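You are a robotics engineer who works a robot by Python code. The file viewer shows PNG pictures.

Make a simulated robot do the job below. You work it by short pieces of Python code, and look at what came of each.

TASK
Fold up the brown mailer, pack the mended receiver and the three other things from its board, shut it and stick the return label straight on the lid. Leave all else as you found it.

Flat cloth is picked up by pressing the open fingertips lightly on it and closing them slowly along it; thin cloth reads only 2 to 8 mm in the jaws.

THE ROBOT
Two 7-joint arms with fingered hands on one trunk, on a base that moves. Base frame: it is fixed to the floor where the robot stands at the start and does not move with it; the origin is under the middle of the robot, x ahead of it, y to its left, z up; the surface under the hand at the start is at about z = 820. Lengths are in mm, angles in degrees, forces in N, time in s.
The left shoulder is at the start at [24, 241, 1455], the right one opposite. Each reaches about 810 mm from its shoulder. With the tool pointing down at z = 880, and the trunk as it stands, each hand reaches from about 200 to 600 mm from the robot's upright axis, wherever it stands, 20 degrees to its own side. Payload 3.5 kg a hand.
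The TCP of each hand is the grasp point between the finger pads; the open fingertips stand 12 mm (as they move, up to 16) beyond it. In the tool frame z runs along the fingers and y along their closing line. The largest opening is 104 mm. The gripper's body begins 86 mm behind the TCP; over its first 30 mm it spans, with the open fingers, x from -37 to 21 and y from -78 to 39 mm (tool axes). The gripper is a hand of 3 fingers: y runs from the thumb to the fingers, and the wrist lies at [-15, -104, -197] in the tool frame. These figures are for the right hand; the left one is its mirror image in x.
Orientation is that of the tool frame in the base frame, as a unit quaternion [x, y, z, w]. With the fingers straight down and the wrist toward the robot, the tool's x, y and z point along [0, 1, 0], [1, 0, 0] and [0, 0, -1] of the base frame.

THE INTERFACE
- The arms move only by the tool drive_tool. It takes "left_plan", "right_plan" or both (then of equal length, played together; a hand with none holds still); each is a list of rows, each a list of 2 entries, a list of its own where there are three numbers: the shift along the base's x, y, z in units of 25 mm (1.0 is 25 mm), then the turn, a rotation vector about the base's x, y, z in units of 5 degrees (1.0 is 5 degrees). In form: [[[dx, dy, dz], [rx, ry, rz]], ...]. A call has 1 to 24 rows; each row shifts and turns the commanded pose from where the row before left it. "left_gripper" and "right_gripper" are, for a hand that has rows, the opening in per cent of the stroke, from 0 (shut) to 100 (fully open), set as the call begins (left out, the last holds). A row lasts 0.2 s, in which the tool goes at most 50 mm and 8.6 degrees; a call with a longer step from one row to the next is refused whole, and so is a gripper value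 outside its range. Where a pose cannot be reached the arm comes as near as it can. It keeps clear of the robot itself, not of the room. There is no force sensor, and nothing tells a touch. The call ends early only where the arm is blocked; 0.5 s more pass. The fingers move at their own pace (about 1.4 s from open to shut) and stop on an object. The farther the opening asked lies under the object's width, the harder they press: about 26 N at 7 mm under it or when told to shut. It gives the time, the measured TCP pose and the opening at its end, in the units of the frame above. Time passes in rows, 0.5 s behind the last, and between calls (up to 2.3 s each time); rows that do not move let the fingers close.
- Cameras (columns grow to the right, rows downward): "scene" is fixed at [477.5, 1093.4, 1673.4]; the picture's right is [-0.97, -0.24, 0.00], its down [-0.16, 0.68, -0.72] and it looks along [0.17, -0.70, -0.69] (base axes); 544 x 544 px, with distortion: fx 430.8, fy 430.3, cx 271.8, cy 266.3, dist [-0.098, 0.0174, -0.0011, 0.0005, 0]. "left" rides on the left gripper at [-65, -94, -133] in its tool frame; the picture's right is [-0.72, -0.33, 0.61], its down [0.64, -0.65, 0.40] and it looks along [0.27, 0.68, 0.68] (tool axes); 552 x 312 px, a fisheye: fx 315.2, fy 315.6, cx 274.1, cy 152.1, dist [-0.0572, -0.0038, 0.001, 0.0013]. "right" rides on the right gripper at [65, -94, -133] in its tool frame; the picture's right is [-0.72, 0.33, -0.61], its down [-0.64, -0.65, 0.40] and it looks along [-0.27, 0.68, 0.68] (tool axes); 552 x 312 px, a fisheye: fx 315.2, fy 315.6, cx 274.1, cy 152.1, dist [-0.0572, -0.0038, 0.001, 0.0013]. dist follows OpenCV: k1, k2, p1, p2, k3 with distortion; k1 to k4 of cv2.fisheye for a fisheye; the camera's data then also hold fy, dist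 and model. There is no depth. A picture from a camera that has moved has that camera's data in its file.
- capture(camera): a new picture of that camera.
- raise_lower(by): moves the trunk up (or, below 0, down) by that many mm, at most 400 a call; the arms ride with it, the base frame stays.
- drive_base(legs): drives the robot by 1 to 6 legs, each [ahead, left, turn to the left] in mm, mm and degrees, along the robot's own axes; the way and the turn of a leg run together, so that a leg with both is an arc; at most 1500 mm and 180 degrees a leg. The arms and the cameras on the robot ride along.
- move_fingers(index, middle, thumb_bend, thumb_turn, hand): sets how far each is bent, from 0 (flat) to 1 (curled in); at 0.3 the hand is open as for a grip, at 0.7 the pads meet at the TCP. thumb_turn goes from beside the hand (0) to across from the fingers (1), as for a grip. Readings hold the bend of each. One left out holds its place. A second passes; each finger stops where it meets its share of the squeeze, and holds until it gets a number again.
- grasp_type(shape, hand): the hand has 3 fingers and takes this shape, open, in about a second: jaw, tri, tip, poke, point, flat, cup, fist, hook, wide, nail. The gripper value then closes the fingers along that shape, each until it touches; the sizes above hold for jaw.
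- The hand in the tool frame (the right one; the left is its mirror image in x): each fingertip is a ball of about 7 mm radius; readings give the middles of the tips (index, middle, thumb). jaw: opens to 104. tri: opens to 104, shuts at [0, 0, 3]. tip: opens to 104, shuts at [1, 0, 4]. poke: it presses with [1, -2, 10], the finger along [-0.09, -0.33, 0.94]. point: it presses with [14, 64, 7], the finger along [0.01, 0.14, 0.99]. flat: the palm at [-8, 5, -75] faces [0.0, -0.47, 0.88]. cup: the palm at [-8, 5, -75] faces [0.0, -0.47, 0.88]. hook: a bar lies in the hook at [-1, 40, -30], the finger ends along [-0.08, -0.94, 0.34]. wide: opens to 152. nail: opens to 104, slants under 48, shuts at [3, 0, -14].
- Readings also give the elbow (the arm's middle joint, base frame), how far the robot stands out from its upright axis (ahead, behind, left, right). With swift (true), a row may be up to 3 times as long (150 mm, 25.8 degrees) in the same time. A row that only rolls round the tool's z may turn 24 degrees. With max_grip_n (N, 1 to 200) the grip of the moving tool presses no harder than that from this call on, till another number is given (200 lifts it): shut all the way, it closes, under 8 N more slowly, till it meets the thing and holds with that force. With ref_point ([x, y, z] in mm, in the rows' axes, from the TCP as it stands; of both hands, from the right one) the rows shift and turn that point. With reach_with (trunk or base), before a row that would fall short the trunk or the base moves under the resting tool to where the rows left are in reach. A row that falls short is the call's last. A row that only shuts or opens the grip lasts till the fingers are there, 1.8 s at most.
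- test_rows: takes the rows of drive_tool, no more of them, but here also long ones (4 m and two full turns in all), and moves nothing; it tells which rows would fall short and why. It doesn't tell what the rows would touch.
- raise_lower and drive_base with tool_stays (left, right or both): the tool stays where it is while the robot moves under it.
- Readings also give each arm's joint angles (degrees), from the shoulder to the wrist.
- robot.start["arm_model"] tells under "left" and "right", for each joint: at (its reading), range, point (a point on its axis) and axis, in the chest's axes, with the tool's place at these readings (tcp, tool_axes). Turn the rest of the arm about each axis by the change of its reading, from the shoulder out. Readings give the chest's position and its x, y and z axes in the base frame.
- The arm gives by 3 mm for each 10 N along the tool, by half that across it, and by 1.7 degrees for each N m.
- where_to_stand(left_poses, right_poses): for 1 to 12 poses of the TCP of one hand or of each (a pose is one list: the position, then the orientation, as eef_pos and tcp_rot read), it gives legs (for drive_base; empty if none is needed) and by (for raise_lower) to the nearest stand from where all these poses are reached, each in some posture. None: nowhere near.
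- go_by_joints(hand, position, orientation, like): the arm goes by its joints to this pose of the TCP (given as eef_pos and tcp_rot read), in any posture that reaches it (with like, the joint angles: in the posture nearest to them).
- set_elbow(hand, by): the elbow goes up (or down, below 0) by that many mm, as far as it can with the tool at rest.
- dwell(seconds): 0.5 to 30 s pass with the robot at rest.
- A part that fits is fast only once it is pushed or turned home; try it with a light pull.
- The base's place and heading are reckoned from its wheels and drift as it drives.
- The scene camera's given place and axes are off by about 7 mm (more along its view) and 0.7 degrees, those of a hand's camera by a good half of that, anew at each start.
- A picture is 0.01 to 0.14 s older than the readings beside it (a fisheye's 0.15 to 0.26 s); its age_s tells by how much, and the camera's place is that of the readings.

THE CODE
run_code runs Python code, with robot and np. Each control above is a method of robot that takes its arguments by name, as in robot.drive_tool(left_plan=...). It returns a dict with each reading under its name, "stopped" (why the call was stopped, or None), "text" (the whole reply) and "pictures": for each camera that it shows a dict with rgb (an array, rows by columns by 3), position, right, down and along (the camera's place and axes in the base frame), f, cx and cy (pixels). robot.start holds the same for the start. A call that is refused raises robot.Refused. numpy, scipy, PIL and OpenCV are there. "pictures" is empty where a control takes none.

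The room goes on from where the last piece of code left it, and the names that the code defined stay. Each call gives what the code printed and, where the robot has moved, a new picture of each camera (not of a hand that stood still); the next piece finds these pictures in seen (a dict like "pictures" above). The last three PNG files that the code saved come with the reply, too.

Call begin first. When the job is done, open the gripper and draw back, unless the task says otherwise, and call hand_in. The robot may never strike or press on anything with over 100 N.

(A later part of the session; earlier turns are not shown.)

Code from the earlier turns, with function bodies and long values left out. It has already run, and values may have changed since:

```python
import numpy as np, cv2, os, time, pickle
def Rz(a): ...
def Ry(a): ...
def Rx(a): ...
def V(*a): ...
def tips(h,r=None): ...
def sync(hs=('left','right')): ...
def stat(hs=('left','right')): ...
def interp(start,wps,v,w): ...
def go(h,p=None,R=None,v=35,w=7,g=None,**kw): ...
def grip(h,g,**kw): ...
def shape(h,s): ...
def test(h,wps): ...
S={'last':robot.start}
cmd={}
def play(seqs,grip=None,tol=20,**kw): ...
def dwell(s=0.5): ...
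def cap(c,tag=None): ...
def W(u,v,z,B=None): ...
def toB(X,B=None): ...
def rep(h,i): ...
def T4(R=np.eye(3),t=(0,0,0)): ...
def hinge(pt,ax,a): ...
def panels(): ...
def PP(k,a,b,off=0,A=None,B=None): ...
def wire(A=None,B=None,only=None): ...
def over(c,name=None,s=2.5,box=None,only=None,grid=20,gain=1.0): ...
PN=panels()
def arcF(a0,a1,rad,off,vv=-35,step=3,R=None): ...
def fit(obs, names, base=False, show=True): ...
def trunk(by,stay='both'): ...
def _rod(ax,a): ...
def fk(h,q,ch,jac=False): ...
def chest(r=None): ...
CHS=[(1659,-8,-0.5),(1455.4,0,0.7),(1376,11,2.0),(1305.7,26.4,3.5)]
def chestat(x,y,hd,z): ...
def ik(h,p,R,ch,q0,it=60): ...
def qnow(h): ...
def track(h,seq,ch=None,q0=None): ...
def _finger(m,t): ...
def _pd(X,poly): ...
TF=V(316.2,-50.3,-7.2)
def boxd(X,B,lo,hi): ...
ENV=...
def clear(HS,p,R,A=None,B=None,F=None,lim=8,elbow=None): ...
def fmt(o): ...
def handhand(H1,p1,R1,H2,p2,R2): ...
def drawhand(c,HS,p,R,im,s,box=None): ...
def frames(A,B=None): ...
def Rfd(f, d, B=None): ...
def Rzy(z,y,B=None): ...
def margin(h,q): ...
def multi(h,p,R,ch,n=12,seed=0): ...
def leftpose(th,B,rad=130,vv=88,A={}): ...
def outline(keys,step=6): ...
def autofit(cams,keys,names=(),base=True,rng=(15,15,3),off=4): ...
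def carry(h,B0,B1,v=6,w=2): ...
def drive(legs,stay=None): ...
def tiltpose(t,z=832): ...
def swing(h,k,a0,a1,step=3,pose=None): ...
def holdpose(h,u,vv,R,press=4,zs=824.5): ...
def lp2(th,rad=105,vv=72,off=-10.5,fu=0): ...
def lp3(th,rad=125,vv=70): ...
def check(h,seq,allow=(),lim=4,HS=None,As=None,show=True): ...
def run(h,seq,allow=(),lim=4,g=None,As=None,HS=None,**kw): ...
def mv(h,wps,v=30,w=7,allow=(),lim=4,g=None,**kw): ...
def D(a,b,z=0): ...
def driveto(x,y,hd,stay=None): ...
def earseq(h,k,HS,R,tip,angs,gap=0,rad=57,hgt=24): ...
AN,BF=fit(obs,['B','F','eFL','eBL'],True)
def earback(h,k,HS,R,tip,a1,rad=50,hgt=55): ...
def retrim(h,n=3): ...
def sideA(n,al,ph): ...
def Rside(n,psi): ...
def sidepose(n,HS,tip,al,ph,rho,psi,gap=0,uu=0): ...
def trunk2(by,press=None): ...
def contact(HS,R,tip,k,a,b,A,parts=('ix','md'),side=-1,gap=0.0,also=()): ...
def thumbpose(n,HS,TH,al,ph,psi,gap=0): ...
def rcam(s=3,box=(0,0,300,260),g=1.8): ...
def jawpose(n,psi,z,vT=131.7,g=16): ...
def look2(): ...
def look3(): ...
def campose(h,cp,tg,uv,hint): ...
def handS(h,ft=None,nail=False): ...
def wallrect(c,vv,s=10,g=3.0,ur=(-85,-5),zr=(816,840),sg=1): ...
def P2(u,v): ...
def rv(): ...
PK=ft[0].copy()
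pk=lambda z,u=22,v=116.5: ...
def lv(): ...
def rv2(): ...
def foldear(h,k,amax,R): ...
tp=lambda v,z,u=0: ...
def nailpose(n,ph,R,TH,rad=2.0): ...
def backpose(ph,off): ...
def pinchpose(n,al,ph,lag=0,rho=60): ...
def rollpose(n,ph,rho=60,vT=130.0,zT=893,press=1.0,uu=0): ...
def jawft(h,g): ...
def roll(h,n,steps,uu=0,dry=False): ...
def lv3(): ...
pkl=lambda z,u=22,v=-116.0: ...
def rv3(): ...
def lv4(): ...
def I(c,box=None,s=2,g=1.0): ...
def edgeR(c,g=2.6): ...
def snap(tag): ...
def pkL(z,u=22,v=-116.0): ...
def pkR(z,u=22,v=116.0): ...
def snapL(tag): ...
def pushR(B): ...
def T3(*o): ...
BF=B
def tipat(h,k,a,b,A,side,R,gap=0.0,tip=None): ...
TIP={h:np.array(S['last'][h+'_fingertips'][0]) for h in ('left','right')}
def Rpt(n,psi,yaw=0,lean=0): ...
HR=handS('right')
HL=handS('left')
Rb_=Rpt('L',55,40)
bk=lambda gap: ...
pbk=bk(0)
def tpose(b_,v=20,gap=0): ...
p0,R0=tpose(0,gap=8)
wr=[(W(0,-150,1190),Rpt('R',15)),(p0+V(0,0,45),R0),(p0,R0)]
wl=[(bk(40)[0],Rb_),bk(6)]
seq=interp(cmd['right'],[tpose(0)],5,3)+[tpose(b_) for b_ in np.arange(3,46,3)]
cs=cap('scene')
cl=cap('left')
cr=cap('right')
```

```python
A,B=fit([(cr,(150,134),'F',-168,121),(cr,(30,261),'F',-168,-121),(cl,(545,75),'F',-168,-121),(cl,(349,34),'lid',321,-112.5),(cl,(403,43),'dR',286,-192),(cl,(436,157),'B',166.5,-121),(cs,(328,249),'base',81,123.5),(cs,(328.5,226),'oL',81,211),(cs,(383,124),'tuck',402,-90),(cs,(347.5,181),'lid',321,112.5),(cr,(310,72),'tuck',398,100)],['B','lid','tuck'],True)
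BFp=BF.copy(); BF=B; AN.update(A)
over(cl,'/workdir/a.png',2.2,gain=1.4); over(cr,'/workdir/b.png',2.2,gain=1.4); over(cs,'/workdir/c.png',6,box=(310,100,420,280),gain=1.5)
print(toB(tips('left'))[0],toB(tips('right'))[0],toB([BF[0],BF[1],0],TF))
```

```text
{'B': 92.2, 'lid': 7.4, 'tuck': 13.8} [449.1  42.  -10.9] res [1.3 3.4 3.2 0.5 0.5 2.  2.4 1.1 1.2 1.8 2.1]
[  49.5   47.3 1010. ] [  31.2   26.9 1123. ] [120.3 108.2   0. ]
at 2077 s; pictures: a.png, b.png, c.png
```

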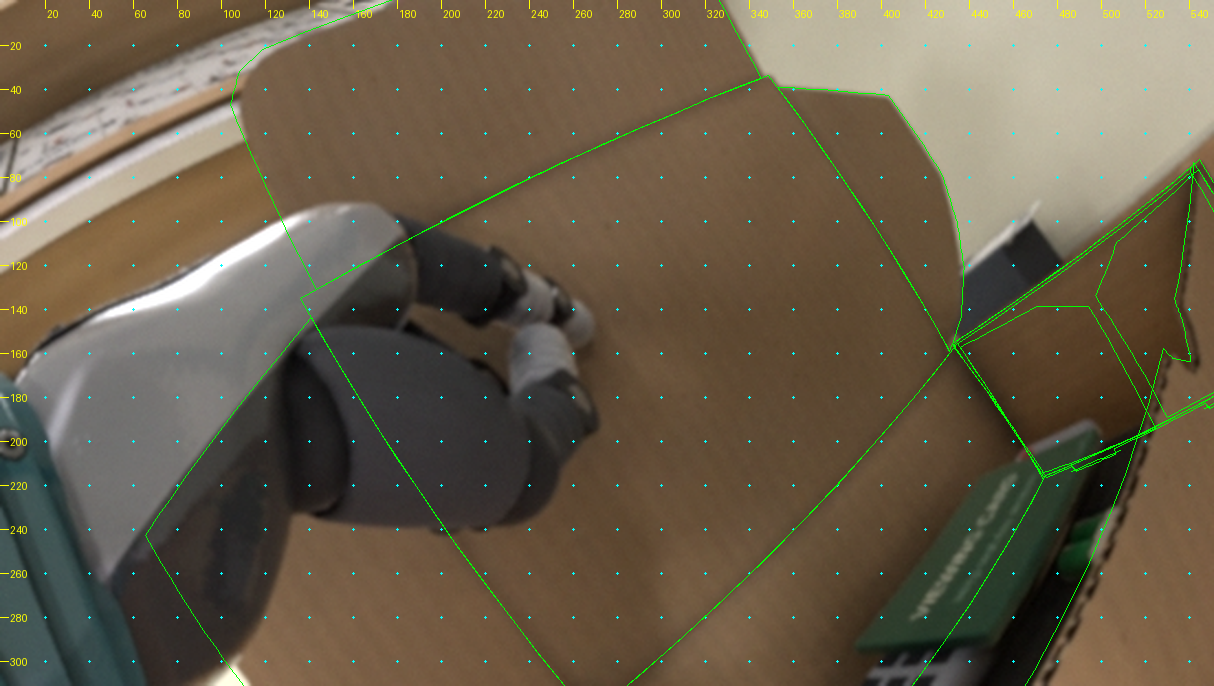

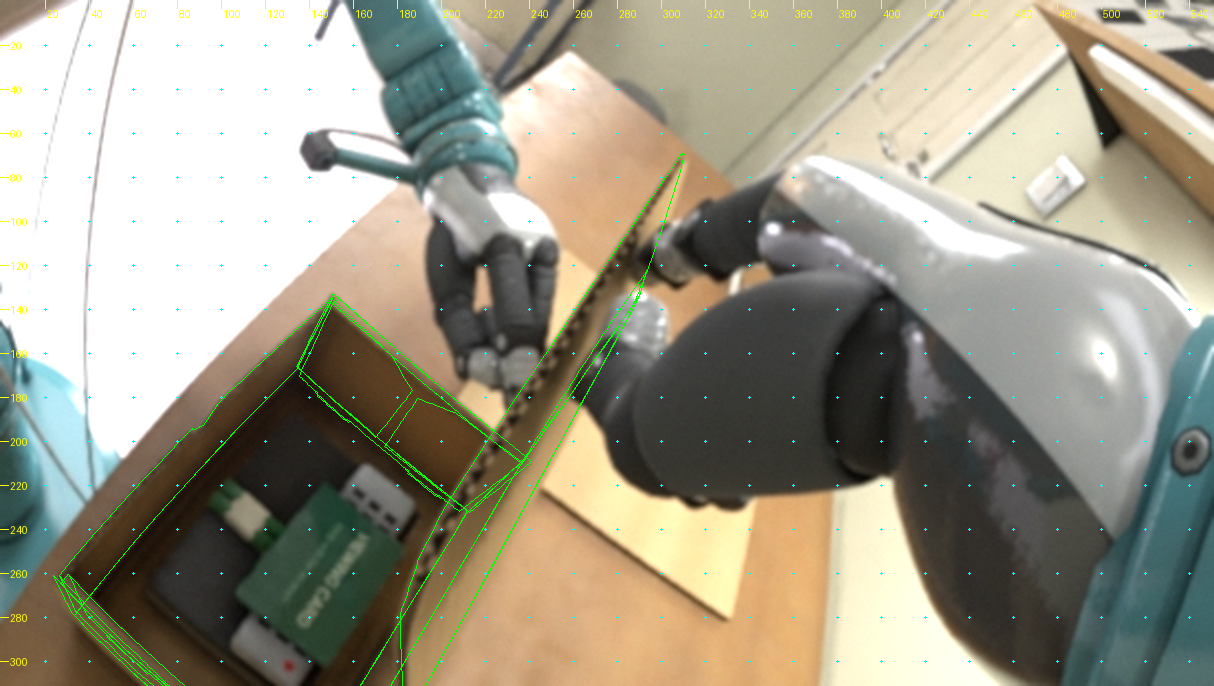

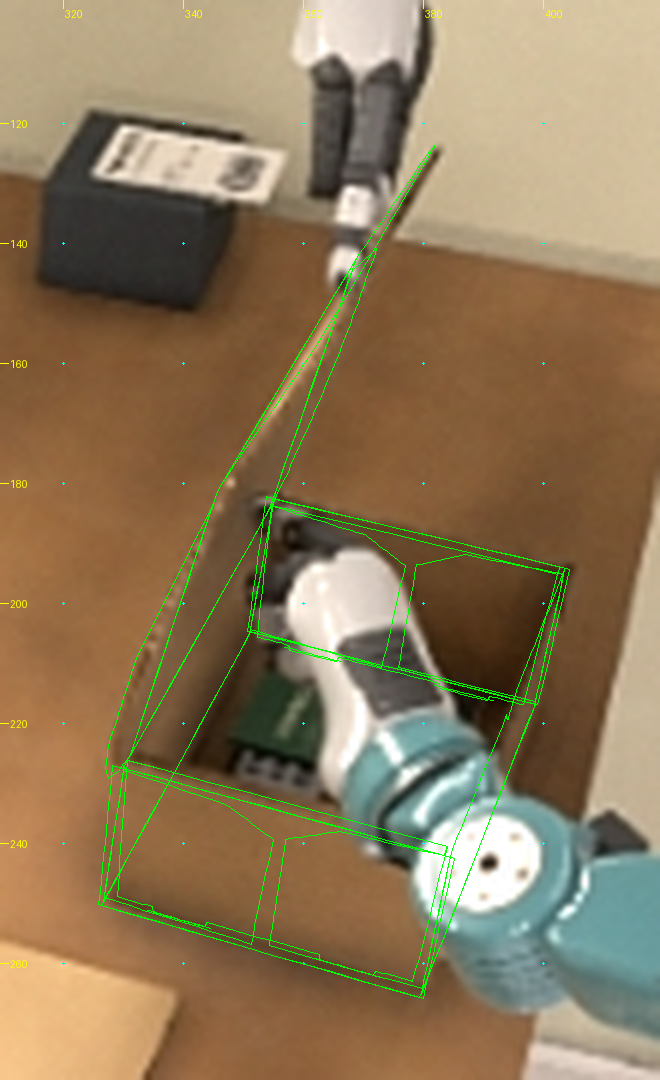

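```python
p,R=cmd['right']
go('right',p+D(45,0,12),v=6); go('right',p+D(45,-20,70),v=12)
p,R=cmd['left']
go('left',p+D(-50,30,0),v=12)
mv('right',[(W(-20,-190,1200),Rside('R',15)),(W(-60,-220,1050),Rside('R',20))],v=25,lim=-50)
cs=cap('scene'); cl=cap('left'); cr=cap('right')
AN.update(B=89,lid=0,tuck=0)
over(cl,'/workdir/a.png',2.2,gain=1.4); over(cr,'/workdir/b.png',2.2,gain=1.4); over(cs,'/workdir/c.png',6,box=(310,100,420,280),gain=1.5)
```

```text
right ik 0 margin 26 hands (196, 'ix3', 'ix2') |
at 2086 s; pictures: scene, right, left, a.png, b.png, c.png
```

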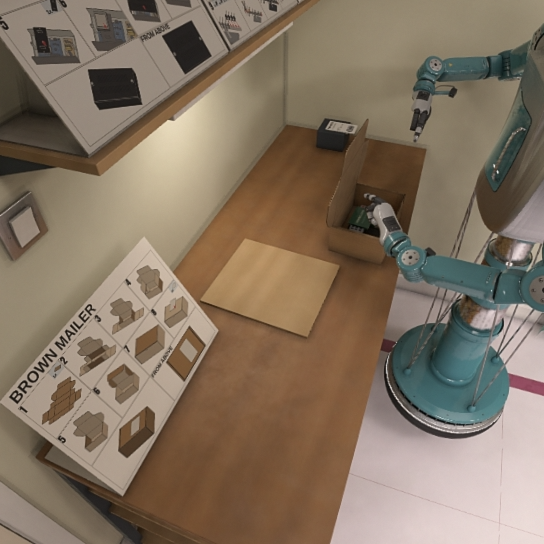

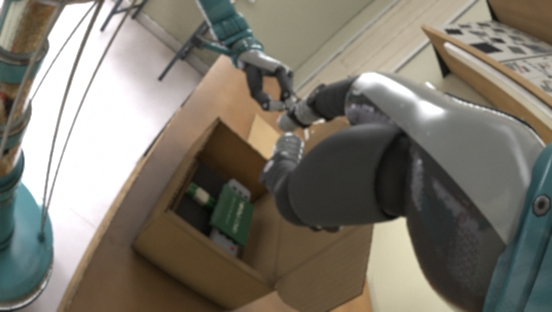

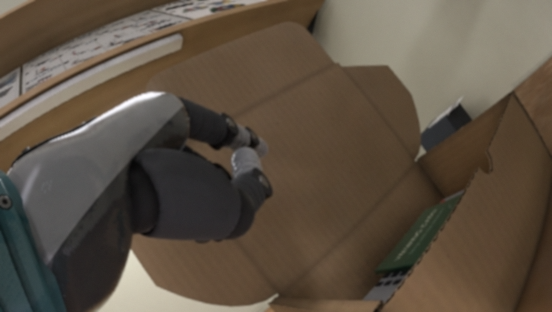

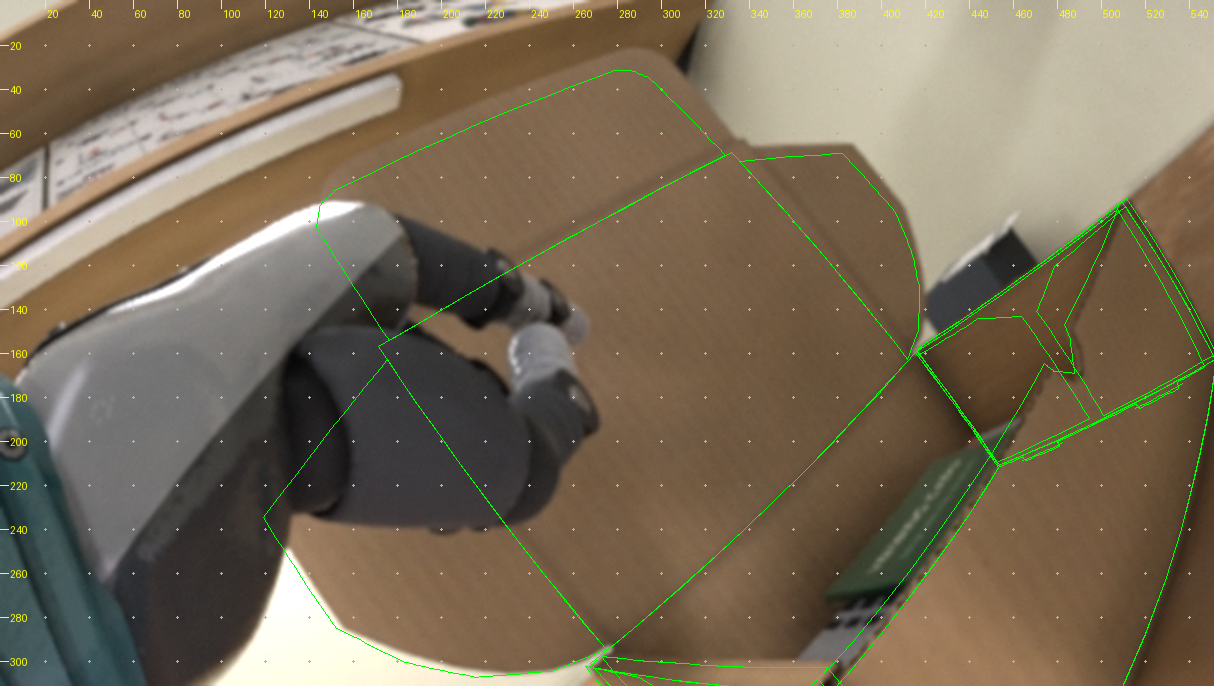

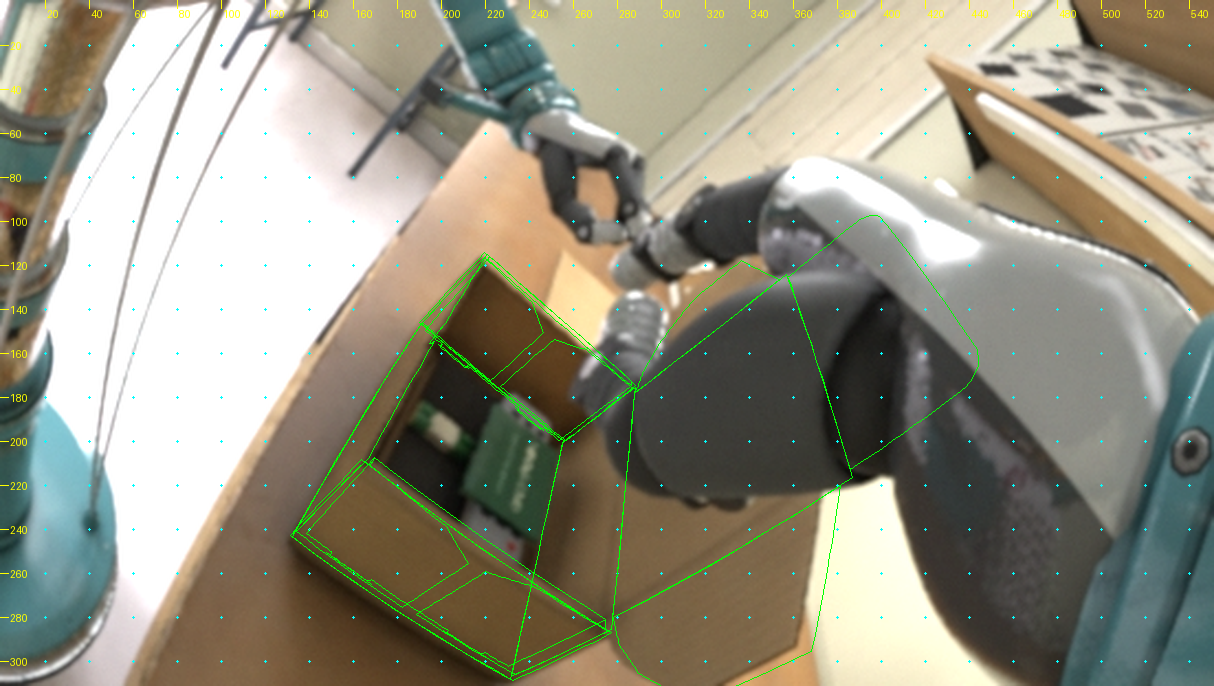

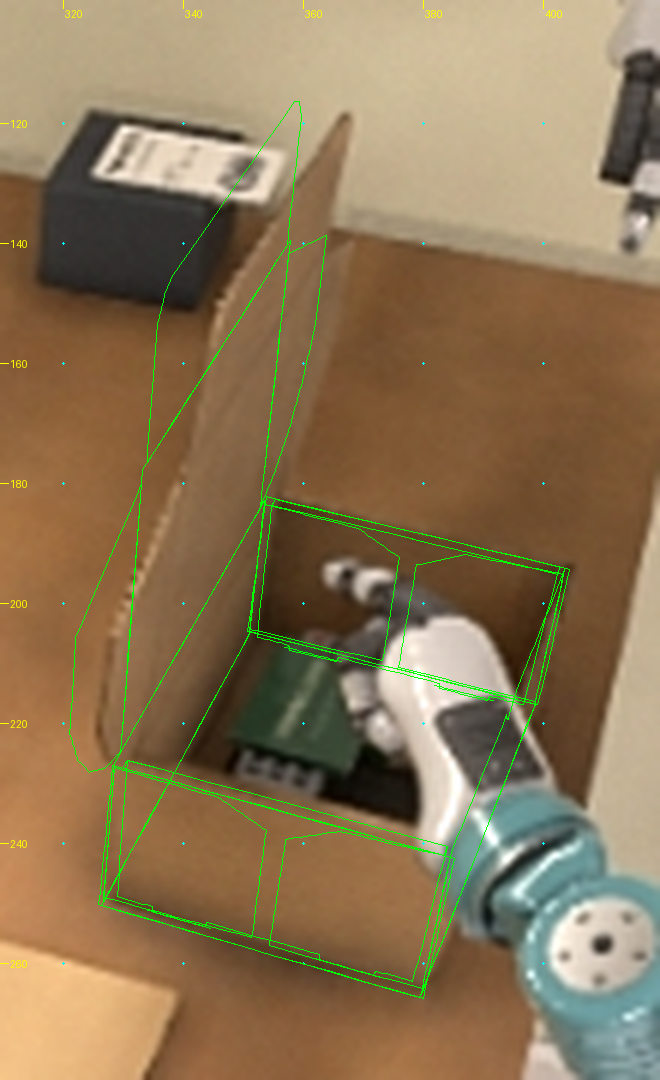

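```python
A,B=fit([(cr,(220,117),'F',-168,121),(cr,(133,243),'base',-81,-123.5),(cr,(230,305),'base',81,-123.5),(cl,(512,92),'F',-168,-121),(cl,(339,62),'lid',321,-112.5),(cl,(387,65),'dR',286,-192),(cl,(417,160),'B',166.5,-121),(cl,(293,23),'tuck',398,-100),(cl,(155,287),'dL',235,192),(cs,(328,249),'base',81,123.5),(cs,(367,118),'tuck',402,-90),(cs,(339.5,180),'lid',321,112.5),(cr,(361,290),'dR',286,-192)],['B','lid','tuck'],True)
BF=B; AN.update(A); print(toB([BF[0],BF[1],0],TF))
ENV['recv']=(BF,(-55,-77,824),(52,83,855)); ENV['remote']=(BF,(-50,-73,855),(48,78,873))
FJ=lambda h,w:np.array([[6,7+w/2,4],[-11,7+w/2,4],[0,-8-w/2,3]])*V(1 if h=='right' else -1,1,1)
def sidepinch(h,b_,rho=58,vv=84,yaw=15,tilt=0,A={},lead=0):
    s=1 if h=='left' else -1; T=frames(dict(AN,tuck=b_,**A))['tuck']; T2=frames(dict(AN,tuck=b_+lead,**A))['tuck']
    X=(T@V(321+rho,s*vv,-1.2,1))[:3]; ex,ey,ez=T2[:3,:3].T
    z=-s*ey*np.cos(np.radians(yaw))-ex*np.sin(np.radians(yaw)); y=ez
    z,y=z*np.cos(np.radians(tilt))+y*np.sin(np.radians(tilt)),y*np.cos(np.radians(tilt))-z*np.sin(np.radians(tilt))
    R=np.array([np.cross(y,z),y,z]).T
    return X-R@V(-s*-2.5,0,3.5),R
HJ=handS('left',FJ('left',2.7)); 
for yaw in (0,15,30):
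    print('yaw',yaw)
    for b_ in (0,45,90,120,138):
        p,R=sidepinch('left',b_,yaw=yaw); o=clear(HJ,p,R,A=dict(AN,tuck=b_),lim=20); print(' ',b_,toB(p),fmt({k:v for k,v in o.items() if k[1]!='tuck'}))
for chz in (1364,1250):
  ch=chestat(*S['last']['robot x, y, heading'],chz)
  for yaw in (15,30):
    p,R=sidepinch('left',0,yaw=yaw); sols=multi('left',p,R,ch,10)
    print(chz,yaw,len(sols))
    for q,P in sols:
        o=track('left',[sidepinch('left',b_,yaw=yaw) for b_ in range(0,139,6)],ch,q); print('  ',q.round(),o[-1][0].round(),'err',round(max(x[1] for x in o)),'mg',round(min(margin('left',x[0]) for x in o)))
```

```text
{'B': 87.0, 'lid': 8.4, 'tuck': -3.4} [448.   42.1 -11.2] res [2.1 2.9 3.8 2.7 1.4 0.9 1.9 2.  2.9 2.2 1.4 1.  1.3]
[119.2 108.2   0. ]
yaw 0
  0 [  65.4   87.5 1120.1] 
  45 [  27.4   87.5 1101. ] 
  90 [  14.    87.5 1060.6] 
  120 [  23.5   87.5 1033.5] palm/dL:11 ix1/dL:13
  138 [  35.4   87.5 1020.8] ix1/dL:-5 palm/dL:-5 ix2/dL:5 ix2/lid:8 ix1/lid:8 md1/dL:9 ix3/lid:14 md2/dL:17 md1/lid:18
yaw 15
  0 [  65.3   88.  1121. ] 
  45 [  26.6   88.  1101.6] 
  90 [  13.1   88.  1060.5] 
  120 [  22.7   88.  1032.9] 
  138 [  34.8   88.  1020. ] ix1/dL:9 palm/dL:11 ix2/dL:12 ix2/lid:14 ix1/lid:14 ix3/lid:17 ix3/dL:20
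yaw 30
  0 [  65.2   88.3 1122.1] 
  45 [  25.8   88.3 1102.3] 
  90 [  12.    88.3 1060.4] 
  120 [  21.8   88.3 1032.3] 
  138 [  34.1   88.3 1019.2] ix1/dL:19 ix2/dL:19 ix2/lid:19 ix3/lid:20
1364 15 0
1364 30 0
1250 15 1
   [ 91.  21. -92.  45. -19. 108.  -6.] [  70.   56. -102.  111. -106.  -14.  -63.] err 0 mg 7
1250 30 2
   [  83.   19.  -60.   51.  129. -113. -164.] [  16.   43.  -42.  111.  -56.    7. -130.] err 43 mg 2
   [ 101.   21. -106.   51.  -17.  103.   -0.] [  24.   48.  -54.  111. -145.   -5.  -36.] err 0 mg 9
at 2086 s; pictures: none, as the robot has not moved
```

```python
def sidepinch(h,b_,rho=58,vv=84,yaw=15,tilt=0,A={},lead=0,thumb_in=True):
    s=1 if h=='left' else -1; T=frames(dict(AN,tuck=b_,**A))['tuck']; T2=frames(dict(AN,tuck=b_+lead,**A))['tuck']
    X=(T@V(321+rho,s*vv,-1.2,1))[:3]; ex,ey,ez=T2[:3,:3].T
    z=-s*ey*np.cos(np.radians(yaw))-ex*np.sin(np.radians(yaw)); y=-ez if thumb_in else ez
    z,y=z*np.cos(np.radians(tilt))+y*np.sin(np.radians(tilt)),y*np.cos(np.radians(tilt))-z*np.sin(np.radians(tilt))
    R=np.array([np.cross(y,z),y,z]).T
    return X-R@V(s*2.5*1,0,3.5),R
A0=dict(B=88,lid=-2)
for yaw in (0,15,30,45):
  for tilt in (0,-15):
    print('yaw',yaw,tilt)
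    for b_ in (90,110,125,138):
        p,R=sidepinch('left',b_,yaw=yaw,tilt=tilt,A=A0); o=clear(HJ,p,R,A=dict(AN,tuck=b_,**A0),lim=15); print(' ',b_,toB(p),toB(p+R@V(15,-104,-197)),fmt({k:v for k,v in o.items() if k[1]!='tuck'}))
for chz in (1364,1280):
  ch=chestat(*S['last']['robot x, y, heading'],chz)
  for yaw in (15,30):
    p,R=sidepinch('left',0,yaw=yaw,A=A0); sols=multi('left',p,R,ch,10)
    print(chz,yaw,len(sols))
    for q,P in sols:
        o=track('left',[sidepinch('left',b_,yaw=yaw,A=A0) for b_ in range(0,133,6)],ch,q); print('  ',q.round(),o[-1][0].round(),'err',round(max(x[1] for x in o)),'mg',round(min(margin('left',x[0]) for x in o)))
```

```text
yaw 0 0
  90 [  33.    87.5 1070.5] [ 40.8 284.5 965.7] 
  110 [  34.8   87.5 1049.5] [ 77.9 284.5 953.7] wrist/dL:7 palm/dL:13
  125 [  40.8   87.5 1034.9] [107.3 284.5 953.5] palm/dL:0 wrist/dL:0
  138 [  49.    87.5 1023.9] [132.  284.5 959.5] palm/dL:-7 wrist/dL:3 th1/dL:11 th2/dL:13
yaw 0 -15
  90 [  33.1   87.4 1071.4] [  44.6  304.6 1021. ] 
  110 [  34.6   87.4 1050.4] [  62.6  304.6 1007. ] 
  125 [  40.4   87.4 1035.7] [  78.7  304.6 1001. ] 
  138 [  48.3   87.4 1024.6] [ 93.5 304.6 999.4] palm/dL:13 wrist/dL:14
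yaw 15 0
  90 [  32.2   86.7 1070.5] [-11.4 280.9 969.3] 
  110 [  34.    86.7 1049.3] [ 27.6 280.9 939.3] 
  125 [  40.1   86.7 1034.5] [ 62.4 280.9 926.6] wrist/dL:14
  138 [  48.4   86.7 1023.3] [ 94.4 280.9 923.2] wrist/dL:4 palm/dL:5
yaw 15 -15
  90 [  32.3   86.6 1071.4] [ -12.8  300.3 1025. ] 
  110 [  33.8   86.6 1050.2] [  7.3 300.3 991.1] 
  125 [  39.7   86.6 1035.3] [ 29.4 300.3 971.4] 
  138 [  47.8   86.6 1024. ] [ 52.1 300.3 959.4] 
yaw 30 0
  90 [  31.6   85.8 1070.6] [-60.9 263.9 972.8] 
  110 [  33.5   85.8 1049.2] [-20.1 263.9 925.6] 
  125 [  39.6   85.8 1034.2] [ 19.9 263.9 901. ] wrist/board:13
  138 [  47.9   85.8 1022.9] [ 58.7 263.9 888.7] wrist/board:0 wrist/table:7 cam/board:11
yaw 30 -15
  90 [  31.8   85.7 1071.5] [ -67.1  281.3 1028.8] 
  110 [  33.3   85.7 1050. ] [-45.  281.3 976.1] 
  125 [  39.2   85.7 1035. ] [-17.3 281.3 943.4] 
  138 [  47.4   85.7 1023.6] [ 12.9 281.3 921.6] 
yaw 45 0
  90 [  31.3   84.7 1070.6] [-104.3  234.6  975.8] 
  110 [  33.2   84.7 1049.1] [-61.9 234.6 913.6] cam/oL:-12 cam/sL:-11 cam/eFL:-9 cam/F:-9 cam/iL:-3
  125 [  39.3   84.7 1034. ] [-17.4 234.6 878.6] cam/oL:-12 cam/eFL:-10 cam/iL:-3 wrist/table:-3 wrist/board:3
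  138 [  47.7   84.7 1022.7] [ 27.4 234.6 858.5] wrist/board:-30 wrist/table:-23 cam/oL:-12 cam/eBL:-10 cam/iL:-3 cam/eFL:-2 cam/table:5 cam/base:5
yaw 45 -15
  90 [  31.5   84.6 1071.5] [-114.6  248.8 1032.1] 
  110 [  33.    84.6 1050. ] [-90.8 248.8 963. ] 
  125 [  38.9   84.6 1034.9] [-58.1 248.8 918.8] cam/oL:3 cam/eFL:5 cam/sL:6 cam/F:9 cam/iL:12
  138 [  47.1   84.6 1023.4] [-21.3 248.8 888.5] cam/oL:3 cam/eFL:5 wrist/table:7 cam/iL:12 wrist/board:13
1364 15 4
   [ 47.  41. -58.  88. 118. -24.  20.] [  51.    2.  -23.   17.  131. -113. -163.] err 183 mg 2
   [ 26.  -7.  12.  88.  59. -79.  18.] [  60.   -2.  -27.    4.  135. -113. -170.] err 194 mg 2
   [ 70.  45. -94.  88.   6.  14. 148.] [ 36.  37. -66.  77.  -4.  83.  18.] err 232 mg 2
   [  54.   43.  -70.   88.  -47.   19. -170.] [  45.   -7.   98.    4.  -59.  113. -170.] err 504 mg 2
1364 30 5
   [ 49.  39. -54.  94.  83. -36.  46.] [  59.    1.   -6.    4.  124. -113. -170.] err 199 mg 2
   [ 29.  -3.   5.  94.  48. -83.  23.] [  60.   -0.  -10.    4.  125. -113. -170.] err 192 mg 2
   [  90.   43. -115.   94.   -4.    5.  162.] [ 47.  -1. -56.  14.  -7. 112.   8.] err 188 mg 2
   [ 76.  45. -94.  94. 107. -14.  41.] [ 54. -16. -65.   4.   5. 113.  11.] err 124 mg 2
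   [  89.   43. -113.   93.  160.   -6.   -3.] [  55.    1.   -5.    4.  122. -113. -170.] err 99 mg 2
1280 15 5
   [ 48.  43. -46. 101.  94. -33.  50.] [  48.    6.  -19.   22.  136. -113. -150.] err 65 mg 2
   [ 32.  -8.  12. 101.  55. -89.  32.] [  48.    6.  -19.   22.  136. -113. -150.] err 65 mg 2
   [  89.   51. -103.  101.    6.    8.  159.] [ 52.  11. -58.  23.  -8. 113.  23.] err 60 mg 2
   [ 106.   45. -128.  101.   67.   17.  107.] [ 54.  13. -72.  23.   4. 113.  20.] err 60 mg 2
   [  82.   51.  -94.  101.  -29.    9. -170.] [  53.  -10.   80.    4.  -61.  113. -170.] err 509 mg 2
1280 30 4
   [ 51.  38. -40. 104.  75. -51.  58.] [ 50.   7. -66.  15.   8. 113.  13.] err 27 mg 2
   [ 37.  -5.   5. 104.  46. -94.  34.] [  46.    2.  -10.   15.  137. -113. -159.] err 39 mg 2
   [ 113.   44. -127.  104.    2.    4.  169.] [ 47.   5. -38.  15. -17. 113.  18.] err 28 mg 2
   [ 112.   45. -125.  104.  161.   -4.    8.] [ 51.   7. -73.  15.  15. 113.  12.] err 28 mg 2
at 2086 s; pictures: none, as the robot has not moved
```

```python
bx=np.array(S['last']['robot x, y, heading'])
for hd,chz in ((-3.6,1170),(-20,1250),(-20,1170),(-30,1220)):
  ch=chestat(bx[0],bx[1],hd,chz)
  for ti,yaw,tilt in ((True,22,-15),(False,20,0),(False,20,-15)):
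    f=lambda b_:sidepinch('left',b_,yaw=yaw,tilt=tilt,A=A0,thumb_in=ti)
    sols=multi('left',*f(60),ch,8); out=[]
    for q,P in sols:
        o=track('left',[f(b_) for b_ in range(60,139,6)],ch,q); o2=track('left',[f(b_) for b_ in range(60,-1,-6)],ch,q)
        out.append((round(max(x[1] for x in o+o2)),-round(min(margin('left',x[0]) for x in o+o2)),o2[-1][0].round().astype(int).tolist(),q.round().astype(int).tolist(),o[-1][0].round().astype(int).tolist()))
    print(hd,chz,ti,yaw,tilt,sorted(out)[:1])
```

```text
-3.6 1170 True 22 -15 [(0, -24, [80, 45, -58, 97, 115, -51, 48], [45, 51, -36, 120, 122, -23, -21], [29, 5, 0, 86, 127, -89, -121])]
-3.6 1170 False 20 0 [(37, -2, [105, 12, -101, 29, -4, 113, 8], [128, 46, -117, 102, -24, 59, -30], [67, 63, -79, 126, -142, 9, -12])]
-3.6 1170 False 20 -15 [(0, -20, [107, 31, -96, 63, -10, 91, 12], [110, 57, -100, 112, -34, 46, -26], [42, 53, -52, 113, -44, 20, -120])]
-20 1250 True 22 -15 [(0, -14, [29, 35, 4, 107, 88, -78, 48], [6, 13, 23, 122, 96, -66, -22], [15, 8, 21, 81, 126, -101, -129])]
-20 1250 False 20 0 [(0, -6, [93, 45, -98, 57, -13, 105, 3], [103, 75, -102, 114, -46, 58, -22], [-1, 69, -27, 124, -150, 1, -19])]
-20 1250 False 20 -15 [(0, -18, [79, 57, -72, 79, -26, 86, 15], [65, 82, -69, 120, -45, 44, -29], [-1, 57, -21, 110, -22, 25, -152])]
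-20 1170 True 22 -15 [(0, -11, [42, 39, 6, 113, 90, -84, 61], [19, 11, 29, 133, 89, -76, -2], [17, 5, 26, 101, 126, -94, -112])]
-20 1170 False 20 0 [(87, -2, [-64, 132, 69, 64, 162, -107, 170], [-16, 113, 25, 118, 155, -56, 151], [-10, 41, 13, 138, 74, -42, 114])]
-20 1170 False 20 -15 [(52, -2, [93, 62, -73, 86, -22, 86, 24], [85, 87, -71, 126, -43, 50, -17], [-6, 73, -12, 126, 0, 16, -163])]
-30 1220 True 22 -15 [(0, -12, [-9, 135, -24, 117, 61, 44, 122], [-5, 117, -39, 132, 77, 62, 31], [6, 69, -35, 96, 18, 78, -5])]
-30 1220 False 20 0 [(18, -2, [83, 67, -74, 76, -19, 102, 14], [79, 95, -71, 123, -46, 62, -18], [110, 105, -145, 134, -91, -14, -73])]
-30 1220 False 20 -15 [(73, -2, [-48, 106, 44, 91, 162, -82, 170], [-20, 63, 37, 129, 118, -66, 170], [-19, 22, 27, 121, 107, -54, 68])]
at 2086 s; pictures: none, as the robot has not moved
```

```python
mv('left',[(W(-50,200,1040),Rpt('L',45,20))],v=25)
shape('left','jaw'); grip('left',28,max_grip_n=200); shape('right','poke'); grip('right',0)
r=drive([[0.,0.,-7.]]); sync()
trunk(-150); stat()
cs=cap('scene'); cl=cap('left'); cr=cap('right')
over(cl,'/workdir/a.png',2.2,gain=1.4); over(cr,'/workdir/b.png',2.2,gain=1.4)
print(toB(cmd['left'][0]),toB(cmd['right'][0]))
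```

```text
left ik 0 margin 29 hands (245, 'ix3', 'ix3') | 
base [35.1, 76.9, -10.7] None []
trunk [78.6, 71.9, 1214.3] None []
left p [ 454.2  198.6 1041.2] err [0. 0. 0.] a 0.0 w 27.1 jaw q [14, 72, -16, 117, 148, -48, -81] elb [233, 575, 1111]
right p [ 316.4 -196.  1052.9] err [0. 0. 0.] a 0.0 w 0.0 poke q [5, 78, 6, 131, -55, 61, 129] elb [25, -464, 1151]
[ -24.2  154.8 1041.2] [ -82.9 -259.1 1052.9]
at 2096 s; pictures: scene, right, left, a.png, b.png
```

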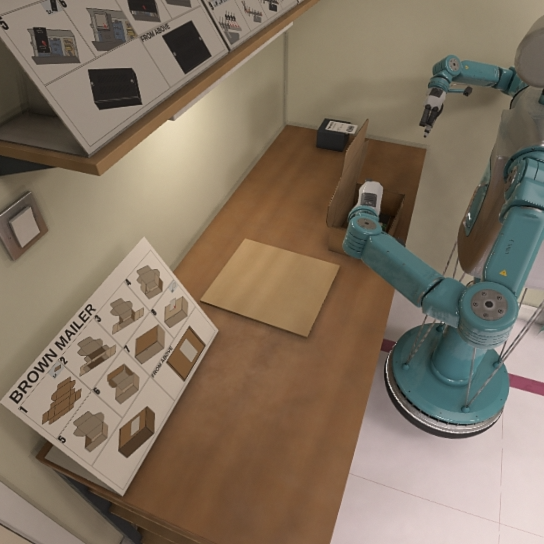

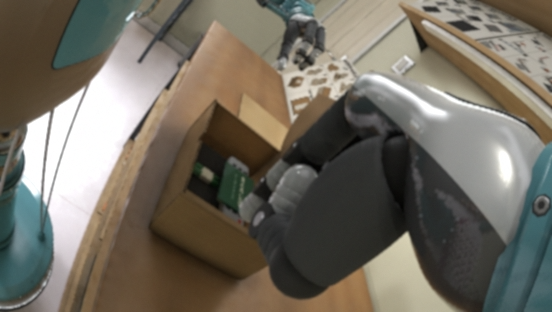

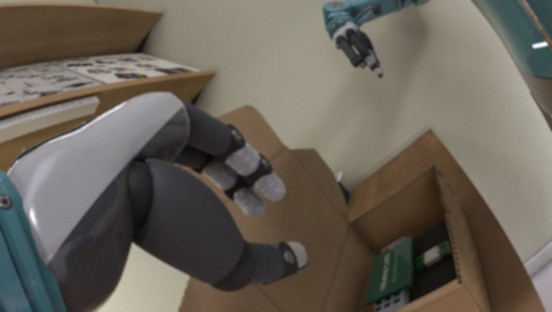

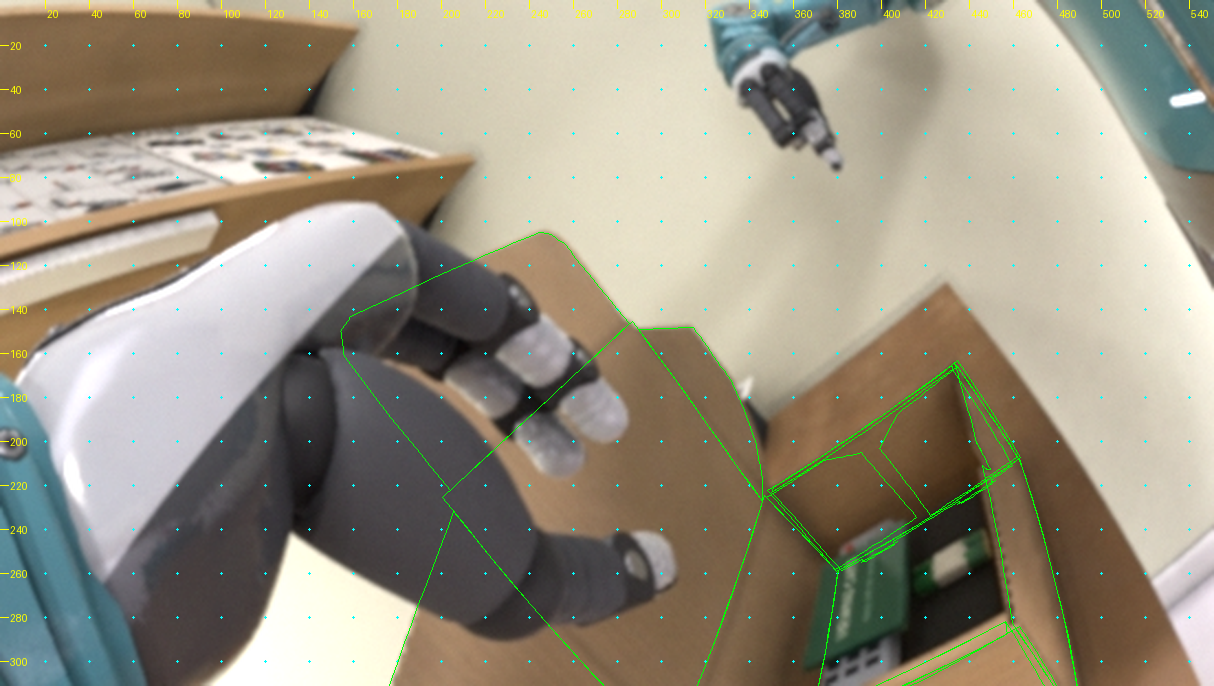

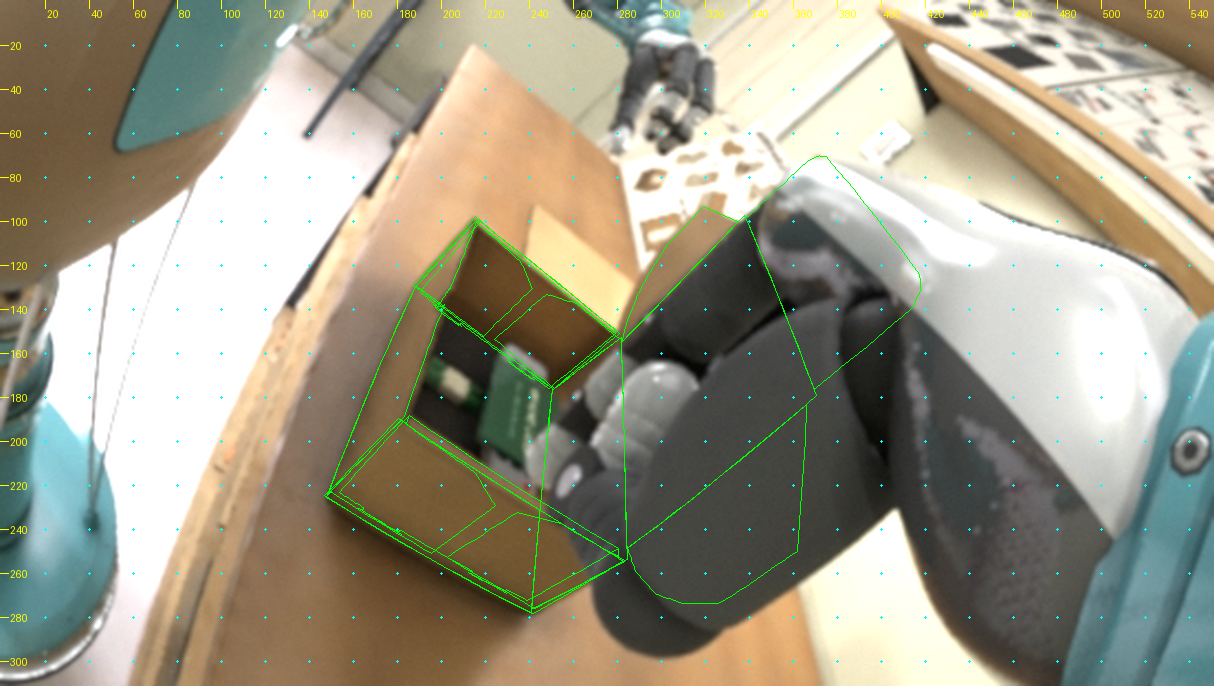

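```python
CHS.append((1214.3,43.7,6.0))
def holdR(z,u=-25,v=-119.0,psi=25):
    R=Rside('R',psi); return (W(u,v,z)-R@PK,R)
mv('right',[holdR(1000),holdR(930)],v=20); stat('right')
def Lb(b_): return dict(B=float(np.interp(b_,[0,40],[AN0['B'],88])),lid=float(np.interp(b_,[0,40],[AN0['B']*0+AN0['lid']+AN0['tuck']*0.3,-4])))
AN0=dict(AN)
def sp(b_,lead=None): return sidepinch('left',b_,yaw=22,tilt=-13,A=Lb(b_),lead=np.interp(b_,[0,12,60,100,138],[0,10,8,0,-5]) if lead is None else lead)
p0,R0=sp(0); pre=(p0-R0[:,2]*55,R0)
wl=[(W(-20,200,1130),cmd['left'][1]),pre,(p0,R0)]
print(test('left',wl+[sp(b_) for b_ in (12,30,50,70,90,110,125,138)]))
print(check('left',interp(cmd['left'],wl,20,7)))
seq=interp(cmd['left'],wl,20,7)+[sp(b_) for b_ in range(3,139,3)]
for (q,e,P) in track('left',seq)[::8]: print(q.round(),round(e),toB(P[3]).round())
for b_ in (0,60,100,120,138): print(b_,fmt(clear(HJ,*sp(b_),A=dict(AN,tuck=b_,**Lb(b_)),lim=15)),handhand(HJ,*sp(b_),handS('right'),*holdR(917)))
```

```text
right ik 0 margin 14 hands (229, 'md1', 'ix3') | ix3/sR:9 arm/rwall:10 ix3/oR:10 ix3/iR:11
right p [401.9 -75.4 930.9] err [ 0.  -1.2 -1.2] a 0.2 w 0.0 poke q [35, 44, -39, 113, -81, 60, 127] elb [142, -385, 1020]
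every row is in reach
left fingertips at the last pose, as now bent (base frame): [[500.0, 109.0, 1040.0], [514.0, 113.0, 1048.0], [529.0, 116.0, 1006.0]]
left ik 0 margin 17 hands (226, 'th3', 'md1') | th3/tuck:10
True
[ 12.  71. -10. 117. 147. -50. -77.] 0 [-315.  482. 1113.]
[ 27.  63.  -5. 112. 131. -57. -28.] 0 [-277.  466. 1090.]
[ 49.  58. -27. 106. 112. -53.  39.] 0 [-218.  449. 1104.]
[ 38.  54. -24. 117. 101. -36.  26.] 0 [-233.  436. 1064.]
[ 27.  47. -16. 117. 104. -34.   1.] 0 [-251.  413. 1022.]
[ 15.  30.  -2. 117. 112. -43. -35.] 0 [-284.  350.  958.]
[ 12.  15.   6. 111. 117. -60. -64.] 0 [-295.  281.  925.]
[ 15.   7.  11.  99. 121. -77. -90.] 0 [-281.  240.  919.]
[  22.    5.   11.   83.  125.  -92. -116.] 0 [-246.  233.  929.]
0 ix3/tuck:-0 md3/tuck:-0 th3/tuck:1 th2/tuck:4 ix2/tuck:10 md2/tuck:11 (232, 'th3', 'md1')
60 ix3/tuck:-1 md3/tuck:1 th3/tuck:1 th2/tuck:6 ix2/tuck:8 md2/tuck:11 (214, 'th3', 'md1')
100 md3/tuck:-0 ix3/tuck:-0 th3/tuck:1 th2/tuck:4 ix2/tuck:10 md2/tuck:11 (197, 'ix3', 'md1')
120 md3/tuck:-1 ix3/tuck:0 th3/tuck:1 th2/tuck:4 ix2/tuck:10 md2/tuck:11 (192, 'ix3', 'md1')
138 md3/tuck:-1 ix3/tuck:0 th3/tuck:0 th2/tuck:3 md2/tuck:10 ix2/tuck:11 (190, 'ix3', 'md1')
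at 2099 s; pictures: scene, right
```

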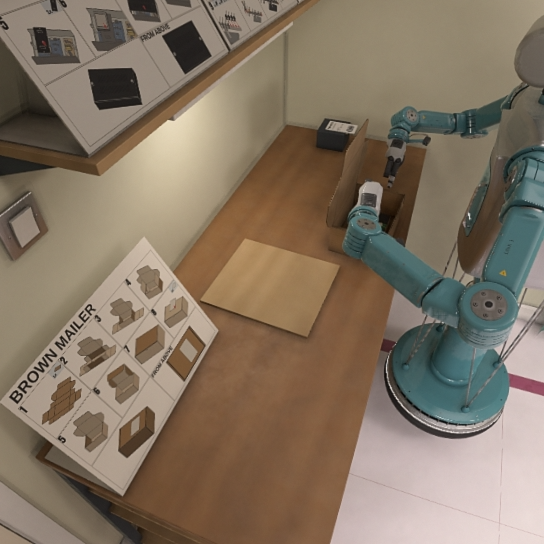

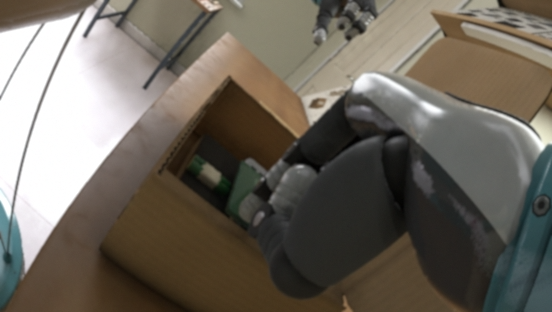

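```python
go('right',*holdR(920,v=-118),v=4); go('right',*holdR(912,v=-117),v=2); stat('right'); print(toB(tips('right'))[0])
mv('left',wl[:2],v=20); mv('left',wl[2:],v=10); dwell(0.5); stat('left')
cs=cap('scene'); cl=cap('left'); cr=cap('right')
over(cl,'/workdir/a.png',2.2,gain=1.4); over(cr,'/workdir/b.png',2.2,gain=1.4); over(cs,'/workdir/c.png',6,box=(310,100,420,280),gain=1.5)
```

```text
right p [403.1 -74.5 918.6] err [ 0.8 -2.3  4.5] a 0.2 w 0.0 poke q [34, 44, -39, 111, -81, 60, 125] elb [140, -381, 1018]
[ -22.9 -122.   915.7]
left ik 0 margin 17 hands (258, 'ix3', 'md1') | 
left ik 0 margin 32 hands (231, 'th3', 'md1') | th3/tuck:10
left p [ 535.1  112.6 1126. ] err [ 2.3 -0.6 -0.5] a 0.4 w 27.1 jaw q [59, 61, -47, 112, 111, -38, 42] elb [329, 526, 1126]
at 2108 s; pictures: scene, right, left, a.png, b.png, c.png
```

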